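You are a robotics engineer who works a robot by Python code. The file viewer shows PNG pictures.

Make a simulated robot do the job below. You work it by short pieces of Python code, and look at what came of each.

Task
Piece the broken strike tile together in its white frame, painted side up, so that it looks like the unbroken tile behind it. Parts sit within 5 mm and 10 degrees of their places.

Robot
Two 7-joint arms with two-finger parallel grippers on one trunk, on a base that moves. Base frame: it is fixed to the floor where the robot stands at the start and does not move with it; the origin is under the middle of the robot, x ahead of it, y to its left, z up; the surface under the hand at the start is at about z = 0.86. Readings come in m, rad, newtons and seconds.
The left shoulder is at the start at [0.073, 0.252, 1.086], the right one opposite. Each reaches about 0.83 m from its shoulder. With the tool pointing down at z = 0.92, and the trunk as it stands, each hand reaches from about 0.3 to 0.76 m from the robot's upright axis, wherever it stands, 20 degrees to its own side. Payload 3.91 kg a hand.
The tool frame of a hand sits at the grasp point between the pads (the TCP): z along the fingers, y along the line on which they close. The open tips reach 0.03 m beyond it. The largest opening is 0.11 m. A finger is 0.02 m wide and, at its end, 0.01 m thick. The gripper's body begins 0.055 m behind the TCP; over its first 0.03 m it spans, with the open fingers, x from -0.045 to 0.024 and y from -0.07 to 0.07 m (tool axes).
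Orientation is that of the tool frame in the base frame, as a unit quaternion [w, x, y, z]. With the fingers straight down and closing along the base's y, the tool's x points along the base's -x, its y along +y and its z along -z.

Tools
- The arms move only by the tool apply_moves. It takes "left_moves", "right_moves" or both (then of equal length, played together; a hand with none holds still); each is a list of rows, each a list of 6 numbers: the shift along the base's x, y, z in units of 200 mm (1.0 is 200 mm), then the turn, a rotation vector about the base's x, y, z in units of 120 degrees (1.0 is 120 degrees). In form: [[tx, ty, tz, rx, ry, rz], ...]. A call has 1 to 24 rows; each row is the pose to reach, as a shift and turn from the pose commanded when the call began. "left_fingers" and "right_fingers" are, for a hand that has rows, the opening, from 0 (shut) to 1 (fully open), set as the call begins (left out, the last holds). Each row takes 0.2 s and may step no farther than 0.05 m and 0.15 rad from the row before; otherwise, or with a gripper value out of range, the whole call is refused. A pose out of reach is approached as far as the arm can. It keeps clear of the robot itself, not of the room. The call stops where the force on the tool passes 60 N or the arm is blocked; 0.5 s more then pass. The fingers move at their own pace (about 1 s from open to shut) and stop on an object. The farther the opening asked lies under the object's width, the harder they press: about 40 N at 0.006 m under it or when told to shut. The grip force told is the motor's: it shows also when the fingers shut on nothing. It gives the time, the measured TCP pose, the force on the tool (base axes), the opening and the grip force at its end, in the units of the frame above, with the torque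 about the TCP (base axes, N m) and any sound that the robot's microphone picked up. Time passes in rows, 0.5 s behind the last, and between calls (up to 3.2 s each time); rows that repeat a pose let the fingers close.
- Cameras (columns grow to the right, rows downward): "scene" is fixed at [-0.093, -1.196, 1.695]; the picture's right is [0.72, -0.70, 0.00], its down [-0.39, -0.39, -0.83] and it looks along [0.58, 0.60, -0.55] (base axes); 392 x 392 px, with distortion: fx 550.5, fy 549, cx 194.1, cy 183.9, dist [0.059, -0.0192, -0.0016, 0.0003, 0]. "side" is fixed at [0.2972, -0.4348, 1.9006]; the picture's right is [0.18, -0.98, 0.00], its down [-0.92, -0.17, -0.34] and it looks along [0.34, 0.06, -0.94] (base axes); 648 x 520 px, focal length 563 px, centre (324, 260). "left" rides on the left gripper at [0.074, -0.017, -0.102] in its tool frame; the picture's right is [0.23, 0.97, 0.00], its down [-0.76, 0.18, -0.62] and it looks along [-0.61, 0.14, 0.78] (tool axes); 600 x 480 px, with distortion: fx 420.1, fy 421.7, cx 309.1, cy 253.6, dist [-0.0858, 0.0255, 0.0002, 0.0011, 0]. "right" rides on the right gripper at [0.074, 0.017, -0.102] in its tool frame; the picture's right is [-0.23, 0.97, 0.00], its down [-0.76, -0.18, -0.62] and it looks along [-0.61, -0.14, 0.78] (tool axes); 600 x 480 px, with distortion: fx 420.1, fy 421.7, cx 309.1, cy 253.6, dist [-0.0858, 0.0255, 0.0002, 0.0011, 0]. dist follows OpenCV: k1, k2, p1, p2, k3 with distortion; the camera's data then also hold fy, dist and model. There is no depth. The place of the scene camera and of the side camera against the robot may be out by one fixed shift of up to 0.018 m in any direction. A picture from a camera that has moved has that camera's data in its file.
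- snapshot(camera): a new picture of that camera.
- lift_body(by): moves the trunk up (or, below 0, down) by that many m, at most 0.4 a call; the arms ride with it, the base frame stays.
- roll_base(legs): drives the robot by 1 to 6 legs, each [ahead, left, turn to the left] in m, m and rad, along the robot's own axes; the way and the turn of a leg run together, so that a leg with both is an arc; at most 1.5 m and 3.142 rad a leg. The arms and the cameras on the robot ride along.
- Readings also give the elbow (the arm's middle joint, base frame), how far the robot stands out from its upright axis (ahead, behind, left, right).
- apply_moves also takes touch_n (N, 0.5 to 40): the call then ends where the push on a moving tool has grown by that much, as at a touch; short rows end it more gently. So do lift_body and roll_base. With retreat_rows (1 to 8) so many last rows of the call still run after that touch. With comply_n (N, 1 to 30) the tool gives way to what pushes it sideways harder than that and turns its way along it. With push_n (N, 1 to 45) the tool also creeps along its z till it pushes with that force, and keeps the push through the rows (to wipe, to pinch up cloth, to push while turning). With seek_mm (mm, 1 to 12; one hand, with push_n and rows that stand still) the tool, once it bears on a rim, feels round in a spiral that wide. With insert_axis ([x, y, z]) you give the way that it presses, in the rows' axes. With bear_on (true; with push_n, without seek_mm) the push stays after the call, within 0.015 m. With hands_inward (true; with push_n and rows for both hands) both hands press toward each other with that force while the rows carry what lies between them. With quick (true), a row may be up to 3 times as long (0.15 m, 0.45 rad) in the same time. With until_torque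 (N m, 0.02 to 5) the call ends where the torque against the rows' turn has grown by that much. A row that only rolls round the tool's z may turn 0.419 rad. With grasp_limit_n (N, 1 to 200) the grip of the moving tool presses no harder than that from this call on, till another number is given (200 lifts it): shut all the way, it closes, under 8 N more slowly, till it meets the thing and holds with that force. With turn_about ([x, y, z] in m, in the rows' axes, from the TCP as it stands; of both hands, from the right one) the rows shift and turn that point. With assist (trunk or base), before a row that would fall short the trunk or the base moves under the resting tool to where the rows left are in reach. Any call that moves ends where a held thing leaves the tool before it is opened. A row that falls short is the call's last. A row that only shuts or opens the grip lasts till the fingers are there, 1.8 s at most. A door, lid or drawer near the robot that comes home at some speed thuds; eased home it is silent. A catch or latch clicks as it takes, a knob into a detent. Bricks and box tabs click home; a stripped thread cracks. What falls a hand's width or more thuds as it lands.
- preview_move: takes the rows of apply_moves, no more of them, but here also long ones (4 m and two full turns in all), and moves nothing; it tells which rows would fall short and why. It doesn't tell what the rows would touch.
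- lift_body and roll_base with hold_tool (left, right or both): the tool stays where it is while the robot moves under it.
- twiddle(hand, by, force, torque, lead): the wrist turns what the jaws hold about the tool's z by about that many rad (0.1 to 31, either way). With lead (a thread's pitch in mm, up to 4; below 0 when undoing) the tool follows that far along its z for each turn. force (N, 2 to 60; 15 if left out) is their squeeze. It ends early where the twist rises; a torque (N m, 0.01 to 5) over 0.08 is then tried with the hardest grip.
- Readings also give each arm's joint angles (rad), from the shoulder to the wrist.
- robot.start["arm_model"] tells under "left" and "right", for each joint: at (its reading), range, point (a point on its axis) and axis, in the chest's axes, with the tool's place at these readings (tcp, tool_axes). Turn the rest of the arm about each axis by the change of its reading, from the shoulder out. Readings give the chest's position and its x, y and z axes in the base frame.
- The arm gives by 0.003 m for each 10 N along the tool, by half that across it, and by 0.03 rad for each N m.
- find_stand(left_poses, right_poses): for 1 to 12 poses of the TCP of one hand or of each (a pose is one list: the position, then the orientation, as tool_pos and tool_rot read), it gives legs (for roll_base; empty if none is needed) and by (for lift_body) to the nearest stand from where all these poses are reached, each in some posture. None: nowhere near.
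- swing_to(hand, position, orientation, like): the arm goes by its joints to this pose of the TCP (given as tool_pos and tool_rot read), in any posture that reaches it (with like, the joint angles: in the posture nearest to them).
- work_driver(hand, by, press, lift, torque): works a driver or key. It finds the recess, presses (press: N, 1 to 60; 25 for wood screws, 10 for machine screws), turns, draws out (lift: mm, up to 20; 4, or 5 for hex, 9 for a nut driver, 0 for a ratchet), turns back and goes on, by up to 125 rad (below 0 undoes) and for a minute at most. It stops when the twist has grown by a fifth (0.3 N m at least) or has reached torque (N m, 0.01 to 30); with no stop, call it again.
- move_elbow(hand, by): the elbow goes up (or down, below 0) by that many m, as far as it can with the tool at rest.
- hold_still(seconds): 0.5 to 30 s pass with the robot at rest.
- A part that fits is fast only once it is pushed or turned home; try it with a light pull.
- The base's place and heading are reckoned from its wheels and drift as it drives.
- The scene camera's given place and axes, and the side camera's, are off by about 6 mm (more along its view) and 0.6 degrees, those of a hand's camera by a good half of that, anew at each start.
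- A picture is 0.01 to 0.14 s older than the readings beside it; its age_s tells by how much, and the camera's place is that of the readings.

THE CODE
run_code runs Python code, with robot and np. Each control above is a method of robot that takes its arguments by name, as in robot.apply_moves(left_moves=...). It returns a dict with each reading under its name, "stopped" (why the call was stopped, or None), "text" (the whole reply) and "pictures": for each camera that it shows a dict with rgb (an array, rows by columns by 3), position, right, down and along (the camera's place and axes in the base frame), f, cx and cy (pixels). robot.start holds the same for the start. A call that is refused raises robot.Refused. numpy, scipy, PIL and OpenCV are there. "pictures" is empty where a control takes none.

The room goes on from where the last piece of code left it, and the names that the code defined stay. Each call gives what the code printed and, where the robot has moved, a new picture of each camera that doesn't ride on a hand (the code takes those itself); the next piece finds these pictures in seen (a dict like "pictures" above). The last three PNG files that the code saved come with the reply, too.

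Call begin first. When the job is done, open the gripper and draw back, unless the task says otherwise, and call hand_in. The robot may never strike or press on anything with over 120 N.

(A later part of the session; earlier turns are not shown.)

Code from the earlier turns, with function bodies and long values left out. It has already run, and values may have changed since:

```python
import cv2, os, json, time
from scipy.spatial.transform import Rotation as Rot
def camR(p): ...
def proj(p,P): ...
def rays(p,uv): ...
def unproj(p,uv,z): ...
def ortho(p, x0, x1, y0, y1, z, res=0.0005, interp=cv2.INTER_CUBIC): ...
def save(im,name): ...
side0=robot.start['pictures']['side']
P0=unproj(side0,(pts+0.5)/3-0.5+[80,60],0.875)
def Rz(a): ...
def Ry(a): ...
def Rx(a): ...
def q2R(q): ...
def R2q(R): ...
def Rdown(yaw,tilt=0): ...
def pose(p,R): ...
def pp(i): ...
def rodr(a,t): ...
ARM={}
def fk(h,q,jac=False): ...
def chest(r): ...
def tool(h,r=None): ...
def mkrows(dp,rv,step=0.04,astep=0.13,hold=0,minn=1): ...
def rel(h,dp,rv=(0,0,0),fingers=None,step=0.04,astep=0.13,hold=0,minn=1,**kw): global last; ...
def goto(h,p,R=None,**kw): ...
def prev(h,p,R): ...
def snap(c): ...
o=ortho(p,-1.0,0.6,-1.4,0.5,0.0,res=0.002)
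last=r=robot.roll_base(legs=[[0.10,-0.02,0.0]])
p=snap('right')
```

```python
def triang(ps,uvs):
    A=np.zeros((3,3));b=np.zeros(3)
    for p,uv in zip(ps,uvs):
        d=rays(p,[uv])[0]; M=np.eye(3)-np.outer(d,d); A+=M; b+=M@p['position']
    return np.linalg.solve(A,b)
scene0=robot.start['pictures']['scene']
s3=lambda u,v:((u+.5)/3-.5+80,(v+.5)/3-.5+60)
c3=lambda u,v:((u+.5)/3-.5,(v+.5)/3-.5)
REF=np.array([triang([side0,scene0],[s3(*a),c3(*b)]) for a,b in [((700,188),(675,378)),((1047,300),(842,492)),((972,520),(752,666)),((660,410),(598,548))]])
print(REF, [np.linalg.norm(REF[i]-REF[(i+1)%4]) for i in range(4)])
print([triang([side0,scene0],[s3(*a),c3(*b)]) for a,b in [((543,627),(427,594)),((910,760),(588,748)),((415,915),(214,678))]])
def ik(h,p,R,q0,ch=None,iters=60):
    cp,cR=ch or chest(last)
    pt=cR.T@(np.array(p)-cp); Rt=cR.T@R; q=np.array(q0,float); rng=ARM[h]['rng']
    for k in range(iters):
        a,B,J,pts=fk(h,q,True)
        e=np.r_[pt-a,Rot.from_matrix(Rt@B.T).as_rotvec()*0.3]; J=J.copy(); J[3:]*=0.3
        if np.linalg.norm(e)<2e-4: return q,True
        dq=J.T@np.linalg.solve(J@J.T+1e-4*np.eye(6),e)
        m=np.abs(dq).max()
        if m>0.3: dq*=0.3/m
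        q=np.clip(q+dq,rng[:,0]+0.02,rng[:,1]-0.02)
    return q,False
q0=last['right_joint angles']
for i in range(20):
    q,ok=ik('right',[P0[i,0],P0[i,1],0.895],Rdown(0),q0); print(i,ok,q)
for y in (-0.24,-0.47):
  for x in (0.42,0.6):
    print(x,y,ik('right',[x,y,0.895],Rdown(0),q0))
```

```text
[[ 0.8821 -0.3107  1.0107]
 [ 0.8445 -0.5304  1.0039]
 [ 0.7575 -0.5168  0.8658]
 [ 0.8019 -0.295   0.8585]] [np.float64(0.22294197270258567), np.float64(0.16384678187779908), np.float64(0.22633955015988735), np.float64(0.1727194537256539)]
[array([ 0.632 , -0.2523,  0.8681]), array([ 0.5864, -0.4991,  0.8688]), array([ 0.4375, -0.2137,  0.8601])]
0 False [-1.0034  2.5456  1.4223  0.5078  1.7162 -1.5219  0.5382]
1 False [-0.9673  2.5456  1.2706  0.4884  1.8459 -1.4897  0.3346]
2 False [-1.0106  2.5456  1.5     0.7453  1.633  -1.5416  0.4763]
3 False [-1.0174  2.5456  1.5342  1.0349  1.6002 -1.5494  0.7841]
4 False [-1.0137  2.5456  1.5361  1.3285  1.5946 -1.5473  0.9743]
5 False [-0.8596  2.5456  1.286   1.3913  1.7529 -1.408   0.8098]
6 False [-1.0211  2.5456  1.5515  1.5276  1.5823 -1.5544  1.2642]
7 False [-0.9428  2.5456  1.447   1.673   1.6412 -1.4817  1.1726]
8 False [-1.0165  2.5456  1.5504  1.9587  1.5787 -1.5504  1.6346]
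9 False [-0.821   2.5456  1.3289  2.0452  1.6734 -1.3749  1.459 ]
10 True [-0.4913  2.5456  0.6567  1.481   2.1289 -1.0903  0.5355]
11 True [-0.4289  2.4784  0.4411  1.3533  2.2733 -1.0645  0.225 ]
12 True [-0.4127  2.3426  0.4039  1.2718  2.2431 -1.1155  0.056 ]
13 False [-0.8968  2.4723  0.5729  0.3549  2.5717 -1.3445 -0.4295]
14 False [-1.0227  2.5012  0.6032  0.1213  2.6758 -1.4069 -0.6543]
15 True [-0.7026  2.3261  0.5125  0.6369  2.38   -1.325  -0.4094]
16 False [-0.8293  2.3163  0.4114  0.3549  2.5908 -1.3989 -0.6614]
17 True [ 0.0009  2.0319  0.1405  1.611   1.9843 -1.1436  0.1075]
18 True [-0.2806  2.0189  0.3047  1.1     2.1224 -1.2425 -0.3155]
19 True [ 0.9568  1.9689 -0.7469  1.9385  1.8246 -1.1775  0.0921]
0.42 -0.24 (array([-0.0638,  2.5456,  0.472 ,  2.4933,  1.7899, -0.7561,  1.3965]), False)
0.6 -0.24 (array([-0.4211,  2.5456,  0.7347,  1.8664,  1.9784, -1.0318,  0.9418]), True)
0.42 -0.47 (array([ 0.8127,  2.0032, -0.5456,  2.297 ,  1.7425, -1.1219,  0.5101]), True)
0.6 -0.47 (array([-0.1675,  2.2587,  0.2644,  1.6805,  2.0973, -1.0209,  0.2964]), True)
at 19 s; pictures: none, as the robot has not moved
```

```python
import pickle
from scipy.spatial import ConvexHull
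from scipy.optimize import least_squares
nT=np.array([0.981,-0.194,0]); lT=np.array([0.194,0.981,0])
obs=np.r_[REF,REF[:2]+nT*0.02,np.c_[(REF[:2]+nT*0.06)[:,:2],[0.86,0.86]],REF[2:]-nT*0.02]
OBS=ConvexHull(obs).equations
def boxpts(x0,x1,y0,y1,z0,z1,s=0.012):
    g=[np.linspace(a,b,max(2,int((b-a)/s)+1)) for a,b in((x0,x1),(y0,y1),(z0,z1))]
    return np.stack(np.meshgrid(*g),-1).reshape(-1,3)
def handpts(w=0.11):
    return np.r_[boxpts(-.012,.012,w/2,w/2+.015,-.055,.03),boxpts(-.012,.012,-w/2-.015,-w/2,-.055,.03),
        boxpts(-.045,.024,-.07,.07,-.085,-.055),boxpts(-.06,.06,-.07,.07,-.27,-.085),boxpts(.05,.11,-.015,.05,-.14,-.085)]
HP=handpts()
def clear(p,R,HPs=None):
    W=(HP if HPs is None else HPs)@R.T+p
    d=(W@OBS[:,:3].T+OBS[:,3]).max(1).min()
    wall=(0.985-W@nT).min()
    return min(d,wall),W[:,2].min()
def pathclear(p,R,h='right',HPs=None):
    p0,Rc=tool(h); rv=Rot.from_matrix(R@Rc.T).as_rotvec()
    c=[clear(p0+(p-p0)*t,Rot.from_rotvec(rv*t).as_matrix()@Rc,HPs) for t in np.linspace(0,1,15)]
    return np.min(c,0)
CT=np.array([0.074,0.017,-0.102])
p=snap('right'); tp,tR=tool('right')
CT=tR.T@(p['position']-tp); CR=tR.T@camR(p); print(CT,CR)
def lookpose(t,yaw,tilt=0.0,dist=0.19,px=(320,140)):
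    R=Rdown(yaw,tilt); d=np.array([(px[0]-309.1)/420.1,(px[1]-253.6)/421.7,1]); d/=np.linalg.norm(d)
    c=np.array(t)-R@CR@d*dist
    return c-R@CT,R
def curyaw(h='right'):
    R=tool(h)[1]; return np.arctan2(-R[0,1],R[1,1])
VIEWS=[]
def record(tag,c='right'):
    p=snap(c); p['tag']=tag; p['tp'],p['tR']=tool(c); p['q']=last[c+'_joint angles']; p['base']=last['robot x, y, heading']; p['w']=last[c+'_gripper_width']
    VIEWS.append(p); return p
def safe_goto(p,R,minz=0.893,minc=0.02,**kw):
    c=pathclear(p,R)
    if c[0]<minc or c[1]<minz: print('not clear',p,c); return False
    t=prev('right',p,R)['text']
    if 'every row is in reach' not in t: print('reach:',p,t); return False
    goto('right',p,R,**kw); return not last['stopped']
def look(t,yaw,tilt=0.0,dist=0.19,px=(320,140),tag=''):
    p,R=lookpose(t,yaw,tilt,dist,px)
    if not safe_goto(p,R,hold=2): return None
    return record(tag)
def sheet(ims,nc=3,s=1.0):
    ims=[cv2.resize(i,None,fx=s,fy=s,interpolation=cv2.INTER_AREA) if s!=1 else i for i in ims]
    while len(ims)%nc: ims.append(np.zeros_like(ims[0]))
    return np.vstack([np.hstack(ims[i:i+nc]) for i in range(0,len(ims),nc)])
print(lookpose([0.5,-0.35,0.87],0),lookpose([0.5,-0.35,0.87],0,0.3))
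out=[]
for i in [12,11,10]:
    v=look([P0[i,0],P0[i,1],0.872],0,0,0.18,tag=f'p{i}')
    if v: out.append(v['rgb'][:360]); print(i,v['tp'],v['q'])
save(sheet(out,2),'a.png')
```

```text
[ 0.0738  0.0193 -0.0998] [[-0.2242 -0.7619 -0.6076]
 [ 0.9745 -0.1748 -0.1404]
 [ 0.0008 -0.6237  0.7817]]
(array([ 0.499 , -0.3568,  0.9444]), array([[-1.,  0.,  0.],
       [ 0.,  1.,  0.],
       [ 0.,  0., -1.]])) (array([ 0.521 , -0.3568,  0.9414]), array([[-0.9553,  0.    , -0.2955],
       [ 0.    ,  1.    ,  0.    ],
       [ 0.2955,  0.    , -0.9553]]))
12 [ 0.6688 -0.5154  0.937 ] [-0.346, 2.351, 0.403, 1.236, 2.267, -1.206, 0.026]
11 [ 0.69   -0.4339  0.9355] [-0.415, 2.417, 0.588, 1.306, 2.18, -1.23, 0.241]
10 [ 0.6858 -0.3335  0.9376] [-0.518, 2.456, 0.866, 1.443, 2.019, -1.292, 0.55]
at 23 s; pictures: scene, side, a.png
```

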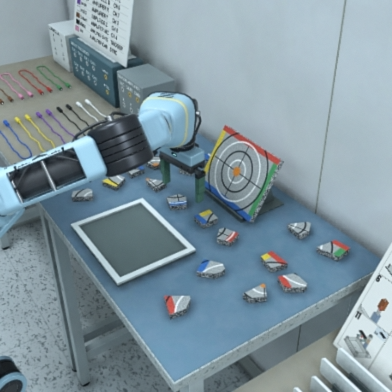

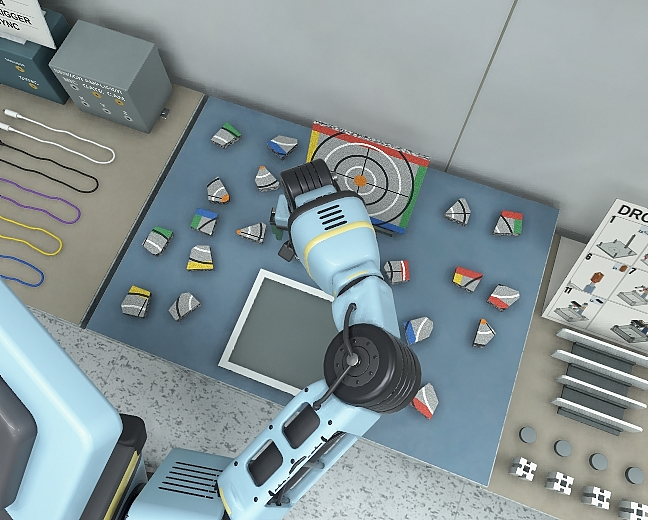

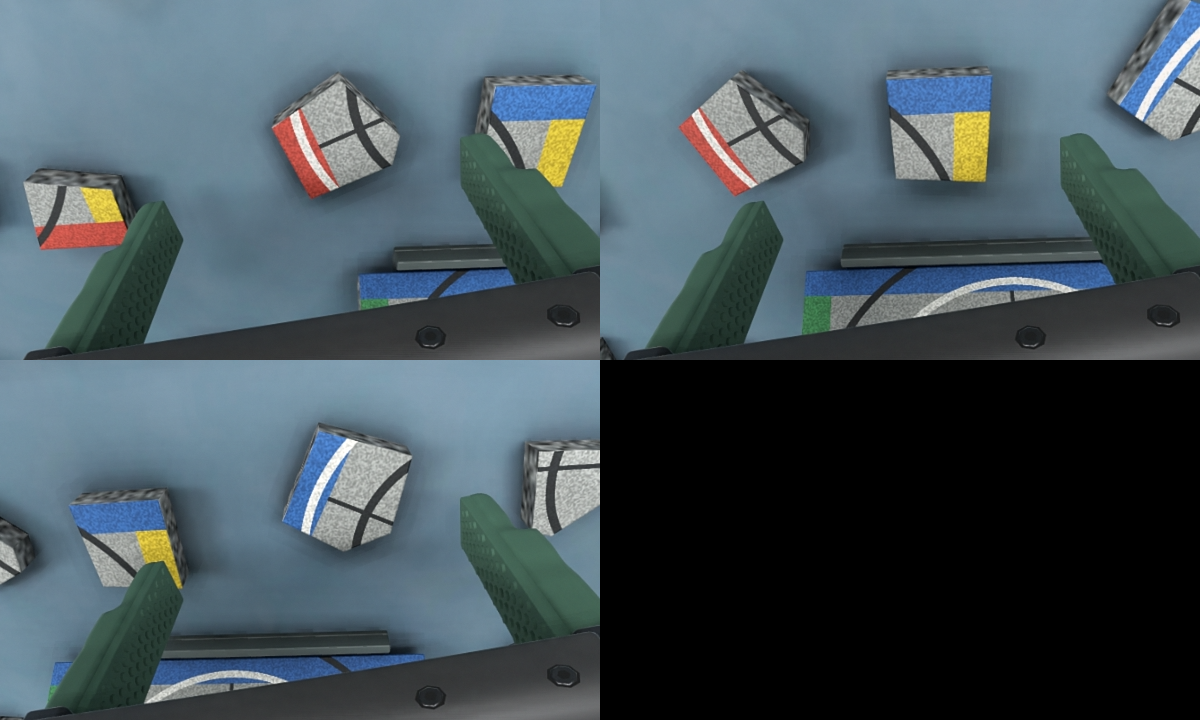

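```python
out=[]
def L_(t,yaw,tilt,dist,px=(320,140),tag=''):
    # go by way of small yaw steps so the wrist never takes the wrong way round
    v=look(t,yaw,tilt,dist,px,tag)
    if v is not None: out.append(v['rgb'][:360]); print(tag,yaw,tilt,v['tp'],v['q'])
    return v
T=lambda i:[P0[i,0],P0[i,1],0.872]
L_(T(11),0,0,0.30,(320,200),'c')
L_(T(11),0.7,0,0.24,(320,200),'c')
L_(T(11),1.4,0,0.19,(320,170),'c')
L_(T(11),2.1,0,0.22,(320,150),'c')
L_(T(11),2.7,0,0.20,(320,150),'c')
L_(T(12),1.4,0,0.26,(320,100),'c')
L_(T(11),0.2,0.35,0.2,(320,150),'c')
L_(T(11),-0.7,0,0.21,(320,220),'c')
L_(T(11),-1.4,0,0.19,(320,150),'c')
L_(T(11),-2.1,0,0.23,(320,150),'c')
L_(T(12),-1.0,-0.25,0.23,(320,150),'c')
L_(T(12),0,-0.3,0.23,(320,150),'c')
save(sheet(out,3,0.8),'a.png')
```

```text
c 0 0 [ 0.6032 -0.4165  1.0297] [-0.185, 2.155, 0.808, 1.663, 1.993, -1.527, 0.494]
c 0.7 0 [ 0.647  -0.4566  0.9771] [-0.405, 2.175, 0.873, 1.452, 1.936, -1.463, -0.356]
c 1.4 0 [ 0.6878 -0.4395  0.9408] [-0.569, 2.283, 0.935, 1.307, 1.934, -1.396, -1.082]
c 2.1 0 [ 0.6973 -0.4391  0.9723] [-0.569, 2.311, 1.004, 1.225, 1.934, -1.485, -1.81]
c 2.7 0 [ 0.6971 -0.4277  0.9536] [-0.613, 2.302, 1.038, 1.274, 1.899, -1.452, -2.361]
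c 1.4 0 [ 0.6723 -0.5167  1.0185] [-0.449, 2.218, 0.944, 1.138, 1.937, -1.588, -1.29]
c 0.2 0.35 [ 0.7052 -0.4298  0.9513] [-0.826, 2.56, 1.23, 0.756, 1.831, -1.894, -0.063]
c -0.7 0 [ 0.6544 -0.3978  0.9472] [-0.66, 2.178, 1.22, 1.541, 1.775, -1.527, 1.237]
c -1.4 0 [ 0.6797 -0.4233  0.9454] [-0.661, 2.225, 1.182, 1.375, 1.805, -1.52, 1.81]
c -2.1 0 [ 0.693  -0.408   0.9803] [-0.585, 2.309, 1.131, 1.297, 1.88, -1.552, 2.496]
c -1.0 -0.25 [ 0.6391 -0.4698  0.9726] [-0.504, 2.049, 1.11, 1.658, 1.555, -1.546, 1.511]
c 0 -0.3 [ 0.6162 -0.5126  0.97  ] [-0.464, 1.787, 1.147, 1.723, 1.607, -1.384, 0.354]
at 47 s; pictures: scene, side, a.png
```

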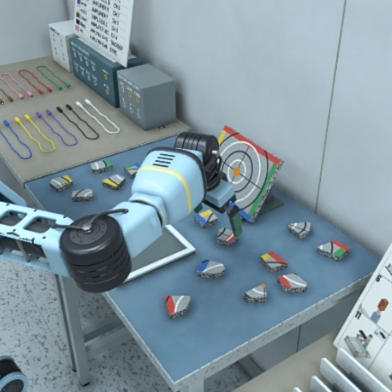

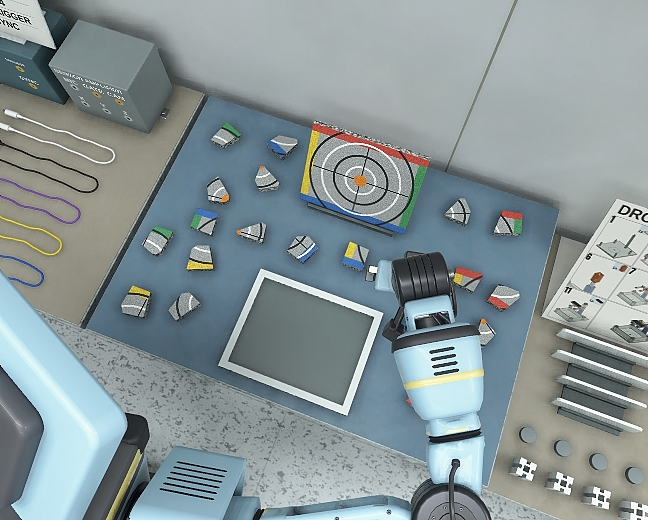

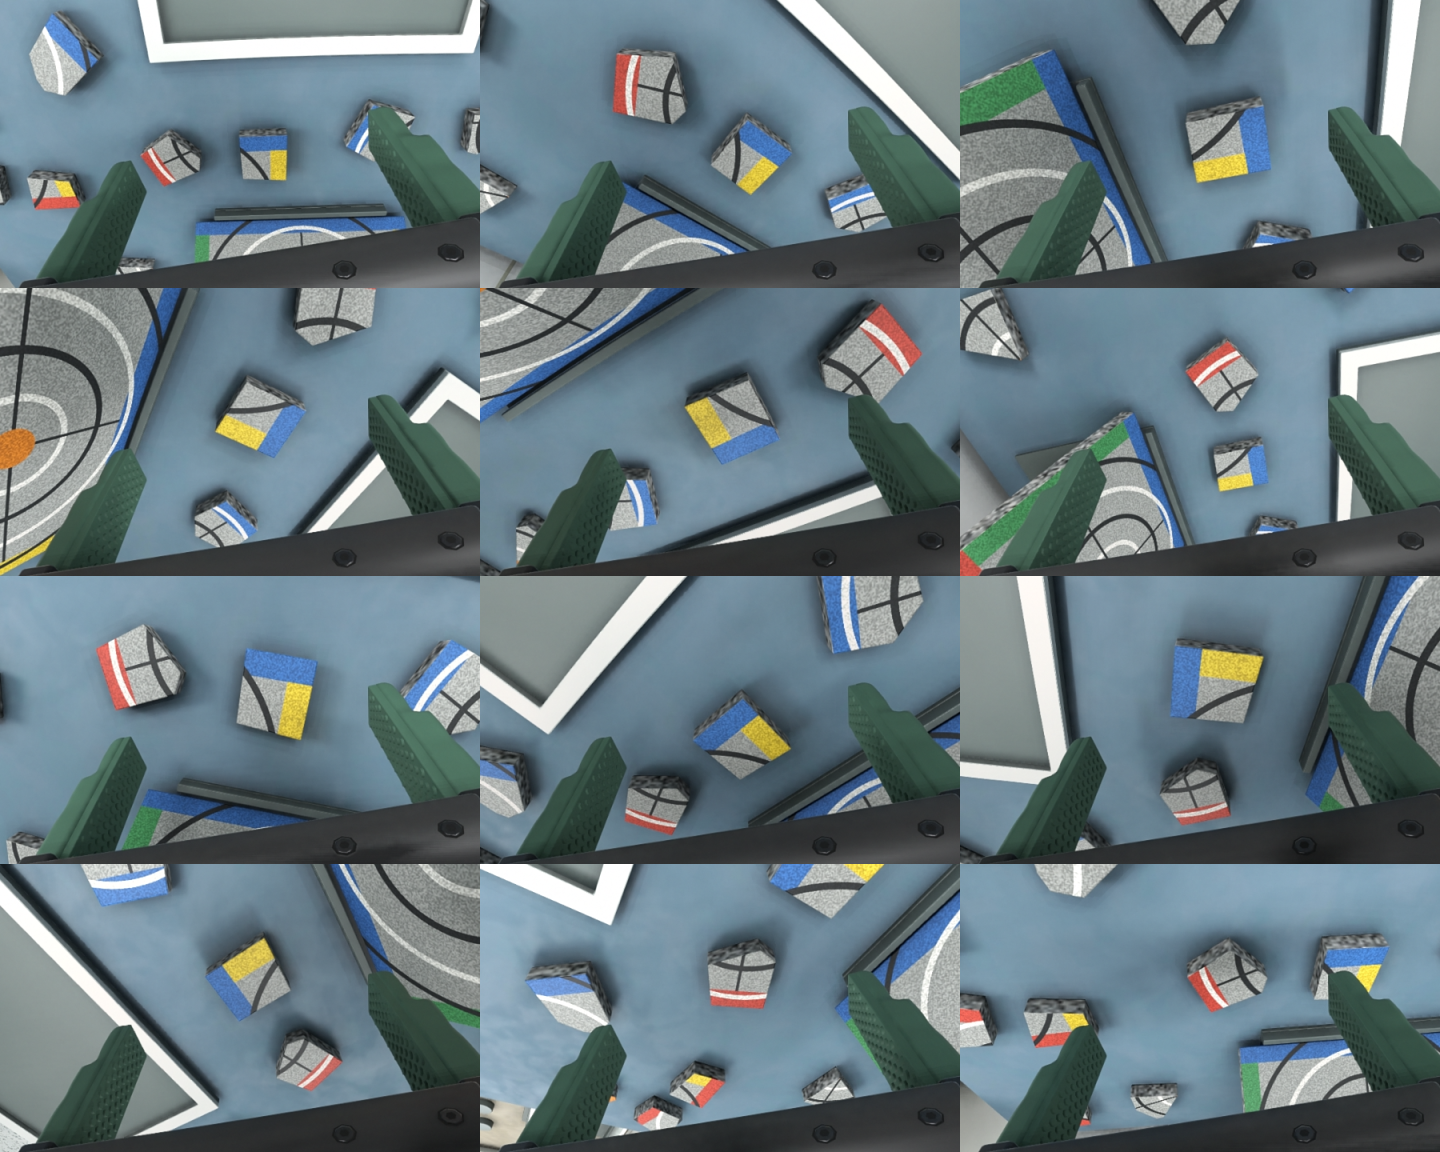

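```python
out=[]
L_(T(15),-0.2,0,0.185,tag='p15')
L_(T(16),-0.5,-0.1,0.185,tag='p16')
L_(T(18),-0.3,0,0.185,tag='p18')
L_(T(17),0,0,0.185,tag='p17')
L_(T(19),0,0,0.185,tag='p19')
FC=np.array([[0.6282,-0.2503],[0.5825,-0.4967],[0.3813,-0.4599],[0.4327,-0.2134]])
L_([0.395,-0.455,0.868],0.3,0,0.19,tag='f2')
L_([0.575,-0.485,0.868],0,0,0.19,tag='f1')
L_([0.62,-0.26,0.868],0,0,0.19,tag='f0')
L_([0.44,-0.225,0.868],1.2,0,0.19,tag='f3')
L_([0.507,-0.355,0.868],0,0.2,0.36,(320,120),tag='f')
print(last['right_elbow'])
save(sheet(out,3,0.8),'a.png')
```

```text
p15 -0.2 0 [ 0.6775 -0.6505  0.9427] [-0.761, 2.272, 1.077, 0.531, 1.902, -1.574, -0.182]
p16 -0.5 -0.1 [ 0.6424 -0.7203  0.938 ] [-0.723, 2.136, 1.054, 0.557, 1.873, -1.464, 0.01]
p18 -0.3 0 [ 0.5722 -0.6916  0.9427] [-0.482, 1.864, 0.991, 1.065, 1.724, -1.592, 0.049]
p17 0 0 [ 0.5596 -0.5716  0.9426] [-0.492, 1.752, 1.108, 1.578, 1.669, -1.63, 0.169]
p19 0 0 [ 0.4375 -0.5963  0.941 ] [-0.344, 1.349, 1.178, 1.899, 1.524, -1.878, 0.126]
f2 0.3 0 [ 0.3969 -0.4613  0.9417] [-0.295, 1.328, 1.145, 2.365, 1.669, -1.888, 0.305]
f1 0 0 [ 0.5741 -0.4918  0.9429] [-0.459, 1.855, 1.059, 1.731, 1.721, -1.581, 0.407]
f0 0 0 [ 0.6173 -0.2673  0.9446] [-0.567, 2.356, 1.136, 1.782, 1.864, -1.408, 0.904]
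f3 1.2 0 [ 0.4477 -0.2279  0.9424] [-0.508, 2.206, 1.241, 2.419, 1.834, -1.415, 0.213]
f 0 0.2 [ 0.499  -0.3527  1.1081] [-0.084, 2.129, 1.059, 1.852, 2.241, -1.887, 0.805]
[0.3014, -0.541, 1.2283]
at 63 s; pictures: scene, side, a.png
```

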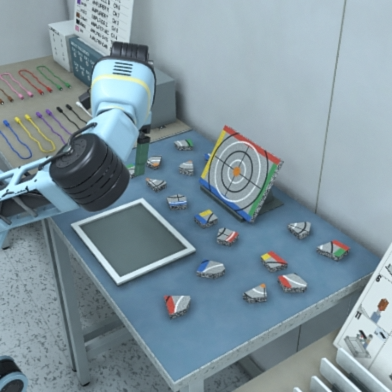

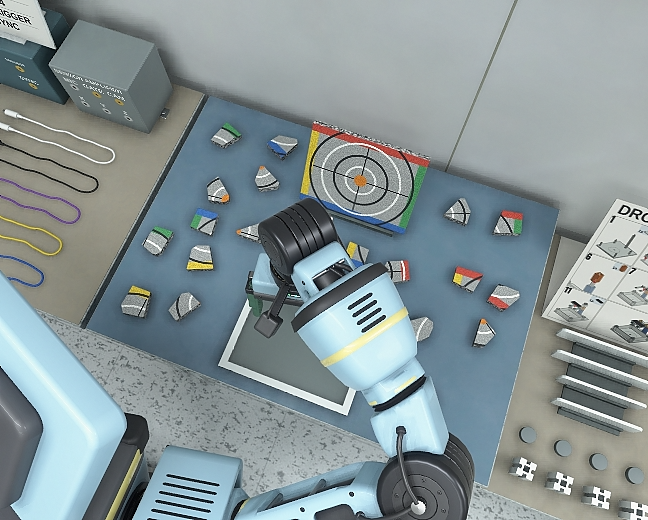

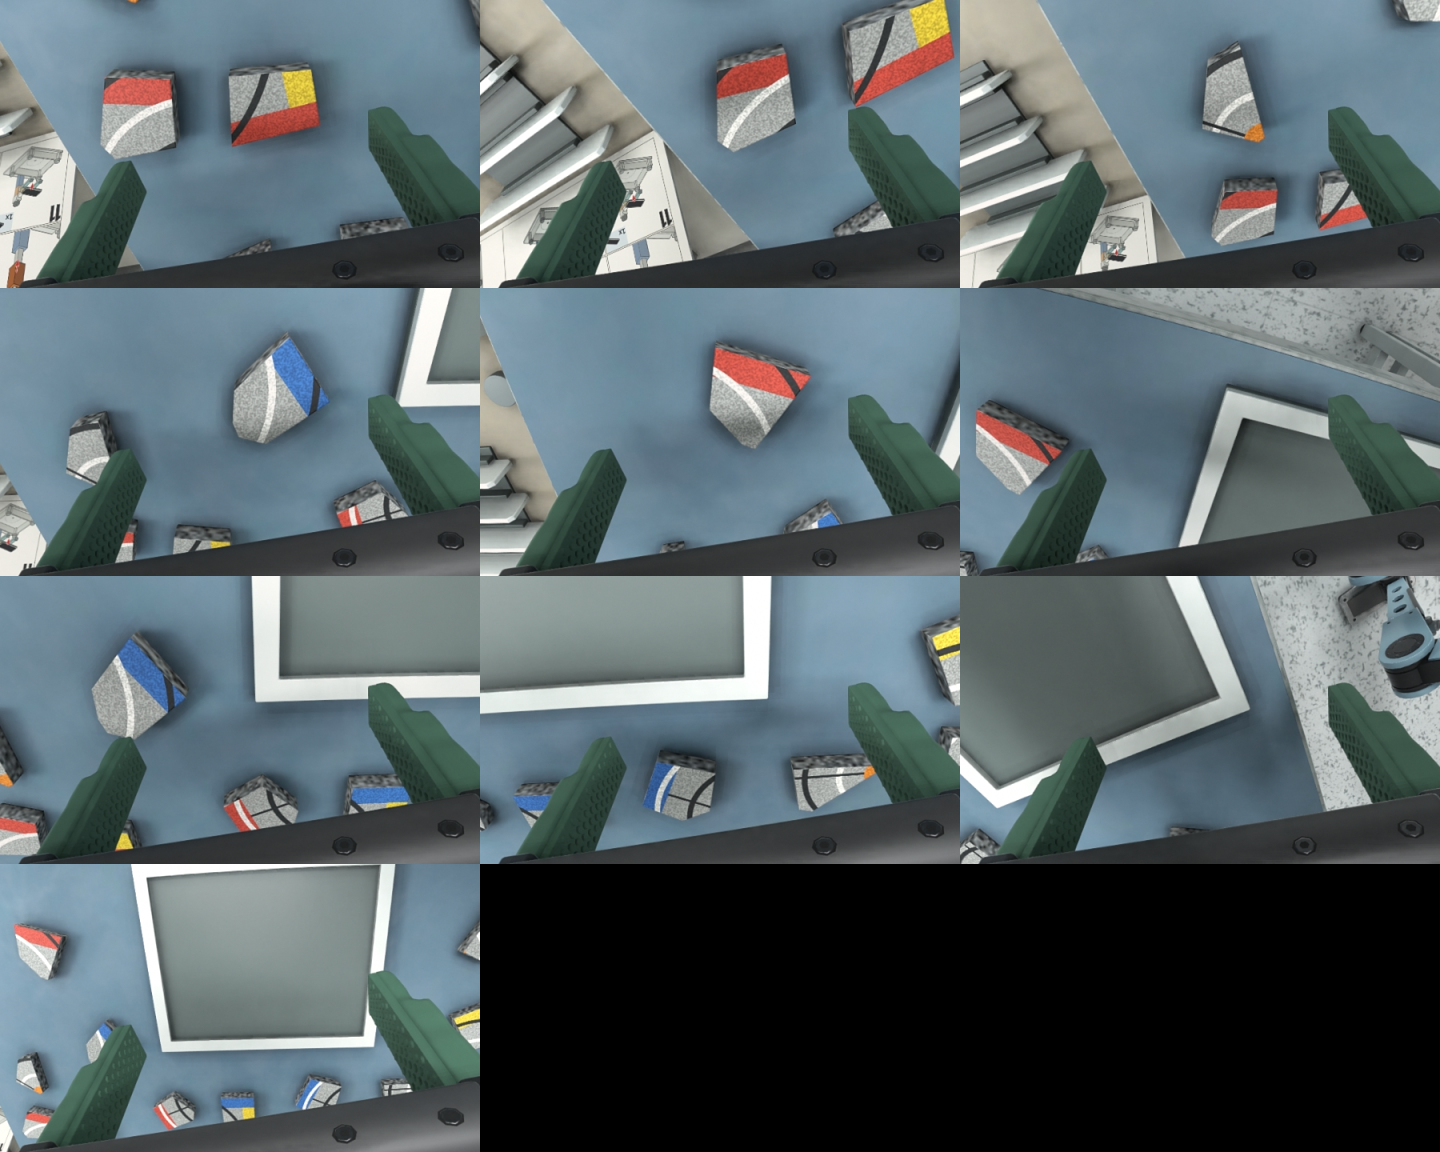

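```python
out=[]
L_(T(9),0.5,0,0.185,tag='p9')
L_(T(8),0.6,0,0.185,tag='p8')
L_(T(6),0.5,-0.1,0.185,tag='p6')
L_(T(7),0.3,0,0.185,tag='p7')
L_(T(4),0.3,-0.1,0.185,tag='p4')
L_(T(5),0.2,0,0.185,tag='p5')
L_(T(3),0.3,-0.25,0.19,tag='p3')
print(last['right_elbow'])
save(sheet(out,3,0.8),'a.png')
```

```text
p9 0.5 0 [ 0.5326 -0.1331  0.9434] [-0.716, 2.559, 1.41, 2.025, 1.798, -1.464, 0.906]
reach: [ 0.5253 -0.0397  0.9418] right hand would fall short: row 1 (row 1: joint 2 at its end (1 is at the shoulder); short by 0.091 m and 0.105 rad; another posture of the arm reaches the last pose; with assist the robot looks for a place from which the rows are in reach)
reach: [ 0.6471 -0.0478  0.9416] right hand would fall short: row 1, 2 (row 1: joint 2 at its end (1 is at the shoulder); short by 0.067 m and 0.035 rad; another posture of the arm reaches the last pose; with assist the robot looks for a place from which the rows are in reach)
reach: [ 0.6297 -0.138   0.9418] right hand would fall short: row 1 (row 1: joint 2 at its end (1 is at the shoulder); short by 0.082 m and 0.175 rad; another posture of the arm reaches the last pose; with assist the robot looks for a place from which the rows are in reach)
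reach: [ 0.7035 -0.1281  0.9416] right hand would fall short: row 1, 2 (row 1: joint 2 at its end (1 is at the shoulder); short by 0.069 m and 0.087 rad; another posture of the arm reaches the last pose; with assist the robot looks for a place from which the rows are in reach)
reach: [ 0.7019 -0.2266  0.9418] right hand would fall short: row 2 (row 2: joint 2 at its end (1 is at the shoulder); short by 0.021 m and 0.035 rad; another posture of the arm reaches the last pose; with assist the robot looks for a place from which the rows are in reach)
reach: [ 0.7585 -0.1409  0.9439] right hand would fall short: row 1, 2, 3 (row 1: joint 2 at its end (1 is at the shoulder); short by 0.037 m and 0.052 rad; another posture of the arm reaches the last pose; with assist the robot looks for a place from which the rows are in reach)
[0.4545, -0.4332, 1.1592]
at 65 s; pictures: scene, side, a.png
```

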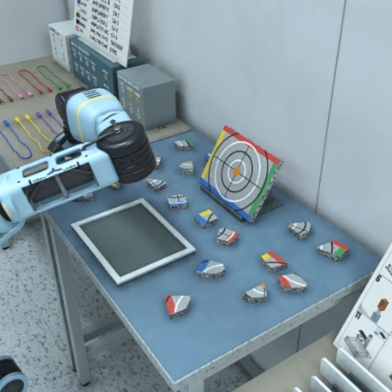

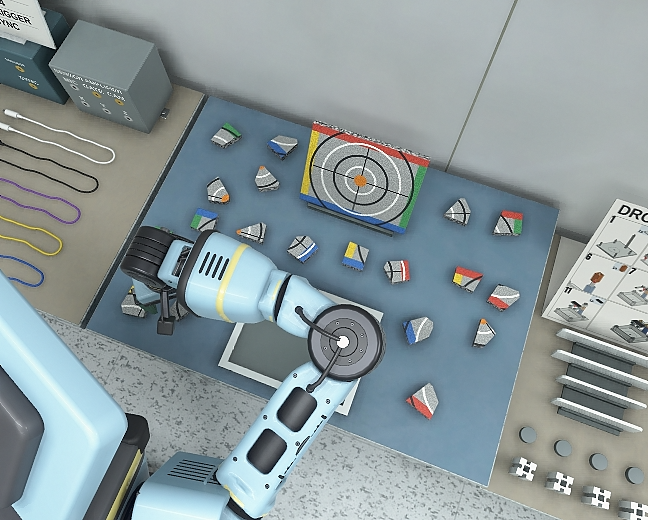

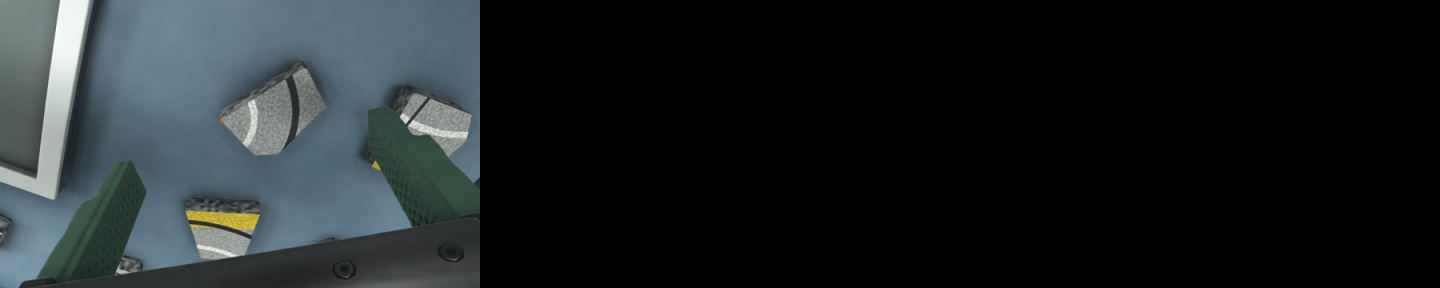

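```python
def ik2(h,p,R,q0,ch=None,wq=0.002,elz=None):
    cp,cR=ch or chest(last)
    pt=cR.T@(np.array(p)-cp); Rt=cR.T@R; rng=ARM[h]['rng']
    q0=np.clip(np.array(q0,float),rng[:,0]+0.031,rng[:,1]-0.031)
    def f(q):
        a,B,J,pts=fk(h,q,True)
        e=np.r_[pt-a,Rot.from_matrix(Rt@B.T).as_rotvec()*0.3,wq*(q-q0)]
        if elz is not None: e=np.r_[e,0.05*((cR@pts[3]+cp)[2]-elz)]
        return e
    s=least_squares(f,q0,bounds=(rng[:,0]+0.03,rng[:,1]-0.03))
    a,B,J,pts=fk(h,s.x,True)
    return s.x,np.linalg.norm(s.fun[:6]),cR@pts[3]+cp
qB=[2.6,1.0,-2.0,1.7,1.7,-1.5,0.3]
for i in range(20):
    q,e,el=ik2('right',[P0[i,0],P0[i,1],0.895],Rdown(0),qB); print(i,round(e,4),q,el)
goto('right',[0.50,-0.35,1.0],Rdown(0.2))
goto('right',[0.48,-0.58,1.02],Rdown(0))
print(last['right_joint angles'],last['right_elbow'])
```

```text
0 0.091 [ 2.1573 -0.1228 -1.8138  0.1881  1.8053 -1.4001  0.306 ] [ 0.4989 -0.2028  1.0773]
1 0.0733 [ 2.1587  0.0395 -1.8209  0.1882  1.8098 -1.4322  0.1431] [ 0.5058 -0.2566  1.0778]
2 0.0064 [ 2.1669  0.0109 -1.8565  0.197   1.8583 -1.5494  0.1775] [ 0.5052 -0.2473  1.0795]
3 0.0001 [ 2.2472  0.0965 -1.8772  0.7231  1.8754 -1.474   0.5917] [ 0.5046 -0.2761  1.1057]
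4 0.0 [ 2.3381  0.2808 -1.9098  1.2354  1.8637 -1.3841  0.8907] [ 0.4941 -0.3375  1.1335]
5 0.0 [ 2.3746  0.5265 -1.9482  1.3894  1.8355 -1.3729  0.7943] [ 0.4669 -0.4156  1.1377]
6 0.0 [ 2.3683  0.1696 -1.8975  1.3842  1.87   -1.3462  1.1398] [ 0.4971 -0.3006  1.1448]
7 0.0 [ 2.4189  0.4455 -1.9381  1.6621  1.8245 -1.3195  1.1341] [ 0.4738 -0.3906  1.1541]
8 0.0 [ 2.4641  0.2514 -1.8958  1.8975  1.8234 -1.251   1.5499] [ 0.4855 -0.3277  1.1745]
9 0.0 [ 2.4819  0.5212 -1.9393  2.0441  1.7746 -1.2727  1.4335] [ 0.4589 -0.4139  1.1694]
10 0.0 [ 2.4153  0.7644 -1.9915  1.4831  1.8038 -1.381   0.6511] [ 0.4236 -0.483   1.1362]
11 0.0 [ 2.4179  0.9029 -2.0126  1.3562  1.7954 -1.4119  0.3943] [ 0.3932 -0.5169  1.127 ]
12 0.0 [ 2.432   1.0212 -2.0316  1.2753  1.7825 -1.4353  0.2018] [ 0.3634 -0.5421  1.1203]
13 0.0729 [ 2.1746  0.575  -1.9336  0.1883  1.8951 -1.4249 -0.3974] [ 0.4667 -0.4299  1.0779]
14 0.1117 [ 2.1801  0.6923 -1.9901  0.1879  1.9363 -1.3501 -0.5172] [ 0.4459 -0.4638  1.0767]
15 0.0001 [ 2.291   0.9271 -1.9642  0.6451  1.8378 -1.4996 -0.3123] [ 0.3926 -0.522   1.0989]
16 0.0088 [ 2.1875  0.8343 -1.8979  0.1946  1.8506 -1.546  -0.6488] [ 0.4167 -0.4999  1.0794]
17 0.0 [ 2.576   1.3955 -2.0628  1.6139  1.6458 -1.5244  0.1968] [ 0.2537 -0.5954  1.097 ]
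18 0.0 [ 2.5038  1.3001 -2.0707  1.1041  1.719  -1.5005 -0.2271] [ 0.2834 -0.586   1.1022]
19 0.0 [ 2.5494  1.8096 -1.8753  1.9407  1.5194 -1.7113  0.1423] [ 0.1294 -0.6024  1.0435]
[-0.379, 1.573, 1.332, 1.747, 1.646, -1.974, 0.188] [0.1999, -0.6061, 1.091]
at 69 s; pictures: scene, side
```

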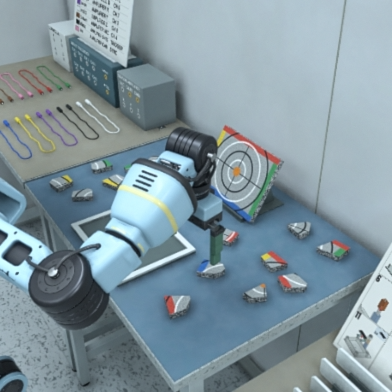

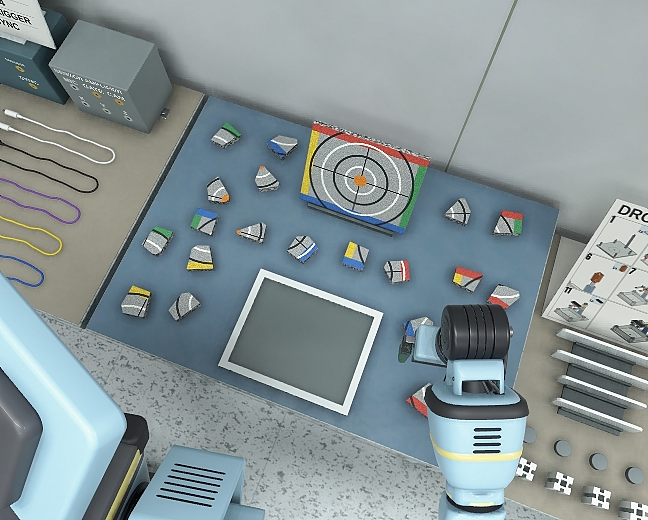

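```python
tp,tR=tool('right')
q=np.array(last['right_joint angles']); qb=q.copy(); qb[0]+=np.pi; qb[1]=np.pi-q[1]; qb[2]-=np.pi
cp,cR=chest(last)
for t in np.linspace(0,1,5): print(cp+cR@fk('right',q+(qb-q)*t)[0])
last=robot.swing_to(hand='right',position=list(map(float,tp)),orientation=R2q(Rdown(0)),like=list(map(float,qb)))
print(last['text'])
```

```text
[ 0.4823 -0.5813  1.0206]
[ 0.4818 -0.5817  1.0205]
[ 0.4818 -0.5817  1.0202]
[ 0.4822 -0.5814  1.0201]
[ 0.4824 -0.5812  1.0206]
t: 75.9
left_tool_pos: [0.3976, 0.3398, 1.0792]
left_tool_rot: [0.004, 0.001, 1.0, -0.001]
left_ft_force: [-0.4, -0.9, 0.4]
left_moment: [-0.01, -0.01, 0.01]
left_gripper_width: 0.1101
left_gripper_force: 0.0
left_joint angles: [2.667, 1.431, -1.4, 2.311, 2.15, -2.018, 1.021]
left_elbow: [0.2337, 0.5562, 1.1175]
right_tool_pos: [0.4826, -0.5805, 1.021]
right_tool_rot: [0.0, 0.002, 1.0, -0.001]
right_ft_force: [-0.7, -0.8, 0.5]
right_moment: [0.01, 0.04, -0.01]
right_gripper_width: 0.1103
right_gripper_force: 0.1
right_joint angles: [-0.379, 1.574, 1.33, 1.745, 1.646, -1.969, 0.195]
right_elbow: [0.1999, -0.6061, 1.091]
trunk travel left (down, up): [-0.339, 0.175]
robot x, y, heading: [0.097, -0.0205, -0.001]
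stands out: [0.431, 0.308, 0.646, 0.642]
chest position: [0.1555, -0.0209, 1.0872]
chest axes: [[0.8541, -0.0006, -0.5201], [0.0007, 1.0, 0.0], [0.5201, -0.0004, 0.8541]]
at 76 s; pictures: scene, side
```

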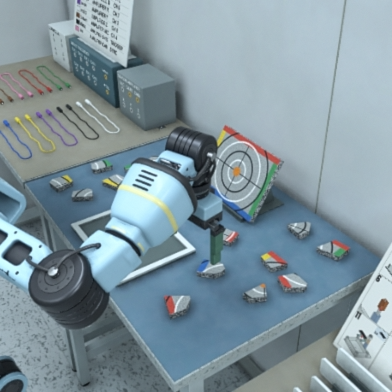

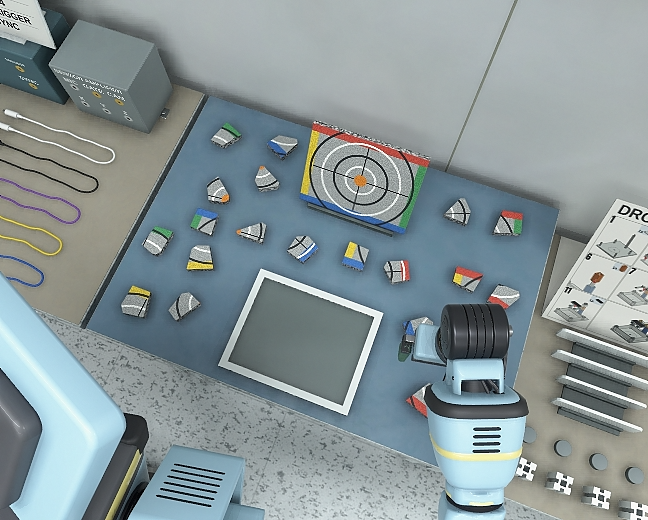

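```python
tgt=np.array([0.55,-0.52,1.01])
qb,e,el=ik2('right',tgt,Rdown(0),[2.6,1.3,-1.9,1.7,1.65,-1.8,0.3]); print(qb,e,el)
q=np.array(last['right_joint angles'])
for t in np.linspace(0,1,9): print(cp+cR@fk('right',q+(qb-q)*t)[0])
```

```text
[ 2.6641  1.3584 -1.843   1.7003  1.7179 -1.8164  0.3439] 1.7816979083917024e-06 [ 0.2605 -0.5922  1.1211]
[ 0.4834 -0.5813  1.0202]
[ 0.4812 -0.5836  1.0083]
[ 0.4849 -0.5791  0.9942]
[ 0.4947 -0.5676  0.9818]
[ 0.5091 -0.5513  0.9743]
[ 0.5249 -0.5339  0.9737]
[ 0.5389 -0.5201  0.9803]
[ 0.5481 -0.5143  0.993 ]
[ 0.5501 -0.52    1.01  ]
at 76 s; pictures: none, as the robot has not moved
```

```python
last=robot.swing_to(hand='right',position=list(map(float,tgt)),orientation=R2q(Rdown(0)),like=list(map(float,qb)))
print(last['text'])
```

```text
t: 83.0
left_tool_pos: [0.3976, 0.3398, 1.079]
left_tool_rot: [0.004, 0.001, 1.0, -0.001]
left_ft_force: [-0.1, 0.1, -0.1]
left_moment: [-0.01, -0.03, 0.01]
left_gripper_width: 0.1101
left_gripper_force: 0.0
left_joint angles: [2.658, 1.44, -1.421, 2.323, 2.133, -2.002, 1.014]
left_elbow: [0.233, 0.5587, 1.1239]
right_tool_pos: [0.5508, -0.5203, 1.0104]
right_tool_rot: [0.002, 0.003, 1.0, 0.001]
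right_ft_force: [-0.3, 0.0, -0.5]
right_moment: [0.02, 0.0, 0.0]
right_gripper_width: 0.1103
right_gripper_force: 0.2
right_joint angles: [2.571, 1.367, -1.761, 1.702, 1.7, -1.815, 0.346]
right_elbow: [0.2578, -0.5916, 1.1207]
trunk travel left (down, up): [-0.341, 0.174]
robot x, y, heading: [0.097, -0.0205, -0.001]
stands out: [0.5, 0.307, 0.647, 0.634]
chest position: [0.1539, -0.0208, 1.0942]
chest axes: [[0.858, -0.0006, -0.5136], [0.0007, 1.0, 0.0], [0.5136, -0.0003, 0.858]]
at 83 s; pictures: scene, side
```

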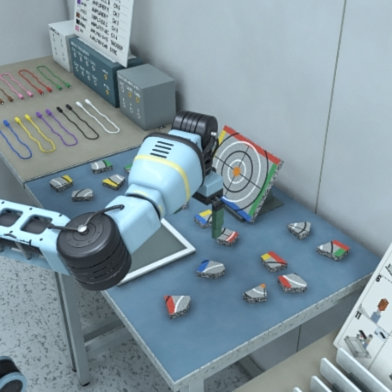

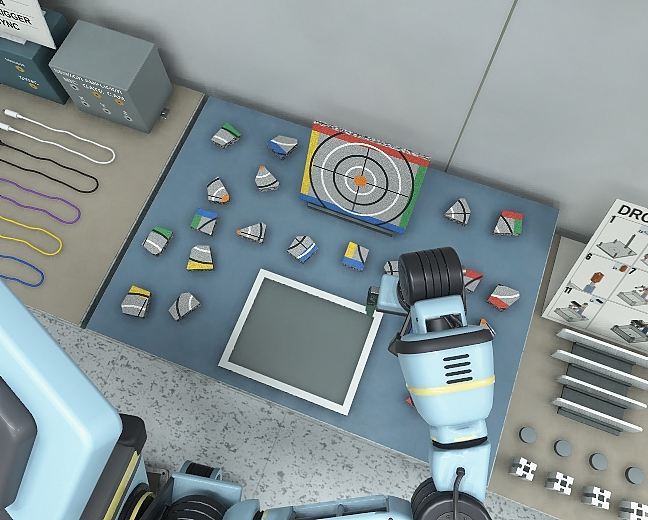

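```python
out=[]
L_(T(5),0.2,0,0.185,tag='p5')
L_(T(7),0.3,0,0.185,tag='p7')
L_(T(8),0.6,0,0.185,tag='p8')
L_(T(6),0.5,0,0.185,tag='p6')
L_(T(4),0.3,0,0.185,tag='p4')
L_(T(3),0.3,-0.15,0.19,tag='p3')
L_(T(2),0.1,-0.3,0.20,(320,170),tag='p2')
print(last['right_elbow'])
save(sheet(out,3,0.8),'a.png')
print('poster',[triang([side0,scene0],[a,c3(*b)]) for a,b in [((543,316),(1003,1030))]])
```

```text
p5 0.2 0 [ 0.7018 -0.2255  0.9425] [2.34, 0.55, -1.778, 1.358, 1.778, -1.532, 0.579]
p7 0.3 0 [ 0.6289 -0.1397  0.9432] [2.339, 0.496, -1.738, 1.651, 1.763, -1.494, 0.833]
goto short right [ 0.003   0.     -0.0037] 0.007114304709268514
p8 0.6 0 [ 0.5283 -0.0397  0.9381] [2.349, 0.302, -1.682, 1.866, 1.78, -1.475, 0.932]
p6 0.5 0 [ 0.6509 -0.0425  0.9425] [2.288, 0.199, -1.703, 1.363, 1.766, -1.518, 0.651]
p4 0.3 0 [ 0.7086 -0.1271  0.9446] [2.281, 0.311, -1.724, 1.216, 1.761, -1.536, 0.586]
p3 0.3 -0.15 [ 0.7665 -0.1406  0.9433] [2.244, 0.283, -1.696, 1.044, 1.669, -1.431, 0.454]
not clear [ 0.7816 -0.2281  0.9413] [0.0097 0.9091]
[0.4944, -0.3375, 1.1296]
poster [array([ 0.6678, -0.8337,  0.7643])]
at 92 s; pictures: scene, side, a.png
```

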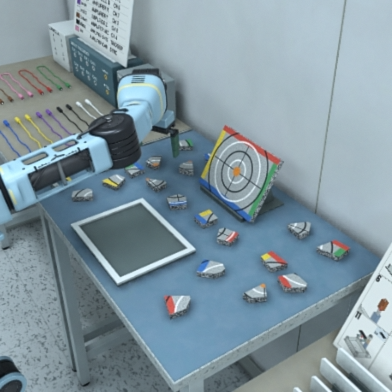

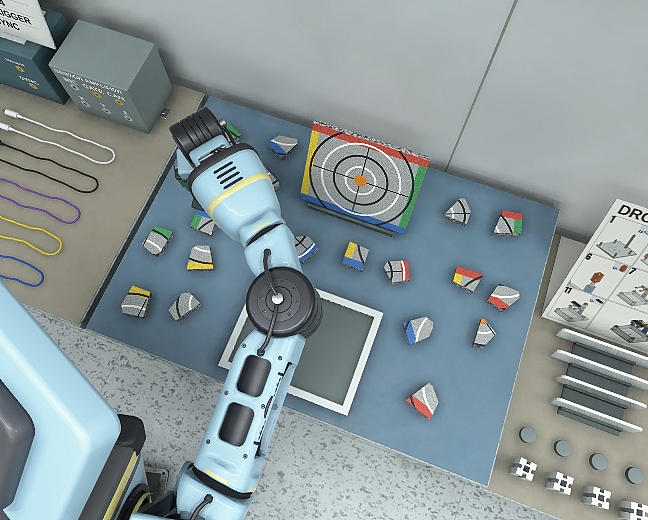

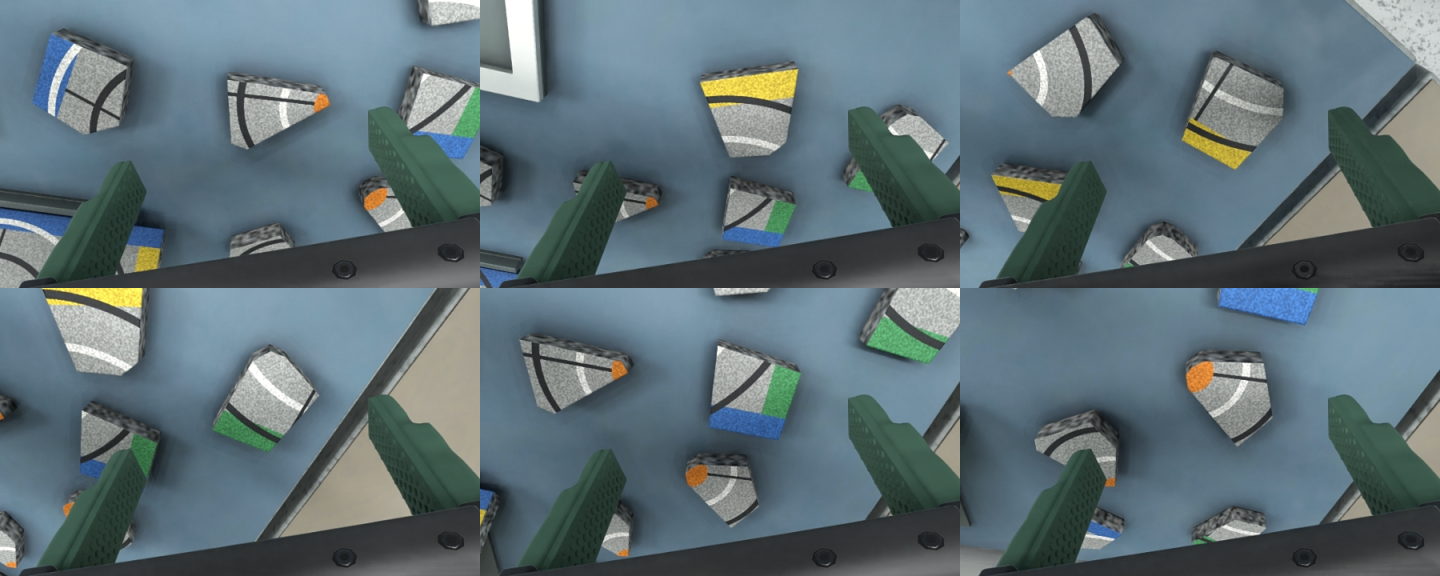

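```python
out=[]
L_(T(2),-0.3,-0.3,0.23,(320,170),tag='p2')
L_(T(0),0.1,-0.45,0.25,(320,170),tag='p0')
L_(T(1),-0.35,-0.45,0.26,(320,170),tag='p1')
goto('right',[0.66,-0.25,1.05],Rdown(0,-0.3))
rc=REF.mean(0)
L_(rc,0.0,-0.5,0.36,(320,140),tag='ref')
for a,b in [(0.3,0.3),(0.3,0.7),(0.7,0.7),(0.7,0.3)]:
    t=(REF[0]*(1-a)+REF[1]*a)*(1-b)+(REF[3]*(1-a)+REF[2]*a)*b
    L_(t,0.0,-0.5,0.235,(320,140),tag='ref')
goto('right',[0.62,-0.52,1.05],Rdown(0,-0.3))
L_(T(13),-0.2,-0.45,0.22,(320,170),tag='p13')
L_(T(14),-0.3,-0.55,0.26,(320,170),tag='p14')
save(sheet(out,3,0.8),'a.png')
pickle.dump(VIEWS,open('views.pkl','wb'))
```

```text
p2 -0.3 -0.3 [ 0.7641 -0.2035  0.9617] [2.346, 0.447, -1.791, 1.288, 1.534, -1.388, 1.145]
p0 0.1 -0.45 [ 0.8171 -0.1254  0.9635] [2.288, 0.255, -1.747, 1.061, 1.475, -1.201, 0.752]
p1 -0.35 -0.45 [ 0.8089 -0.2019  0.974 ] [2.356, 0.354, -1.836, 1.138, 1.443, -1.311, 1.155]
ref 0.0 -0.5 [ 0.6499 -0.4098  1.1054] [2.627, 1.148, -1.656, 1.772, 1.567, -1.503, 0.628]
ref 0.0 -0.5 [ 0.7743 -0.375   1.0571] [2.417, 0.82, -1.651, 1.328, 1.496, -1.33, 0.52]
ref 0.0 -0.5 [ 0.7398 -0.3683  0.9973] [2.347, 0.941, -1.693, 1.569, 1.412, -1.243, 0.663]
ref 0.0 -0.5 [ 0.727  -0.459   0.9973] [2.37, 1.096, -1.703, 1.513, 1.478, -1.22, 0.438]
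ref 0.0 -0.5 [ 0.7587 -0.4629  1.0572] [2.423, 0.963, -1.637, 1.276, 1.532, -1.332, 0.318]
not clear [ 0.7509 -0.6047  0.9468] [0.0151 0.9145]
p14 -0.3 -0.55 [ 0.706  -0.6823  0.9609] [2.258, 1.21, -1.693, 1.045, 1.529, -1.077, 0.154]
at 107 s; pictures: scene, side, a.png
```

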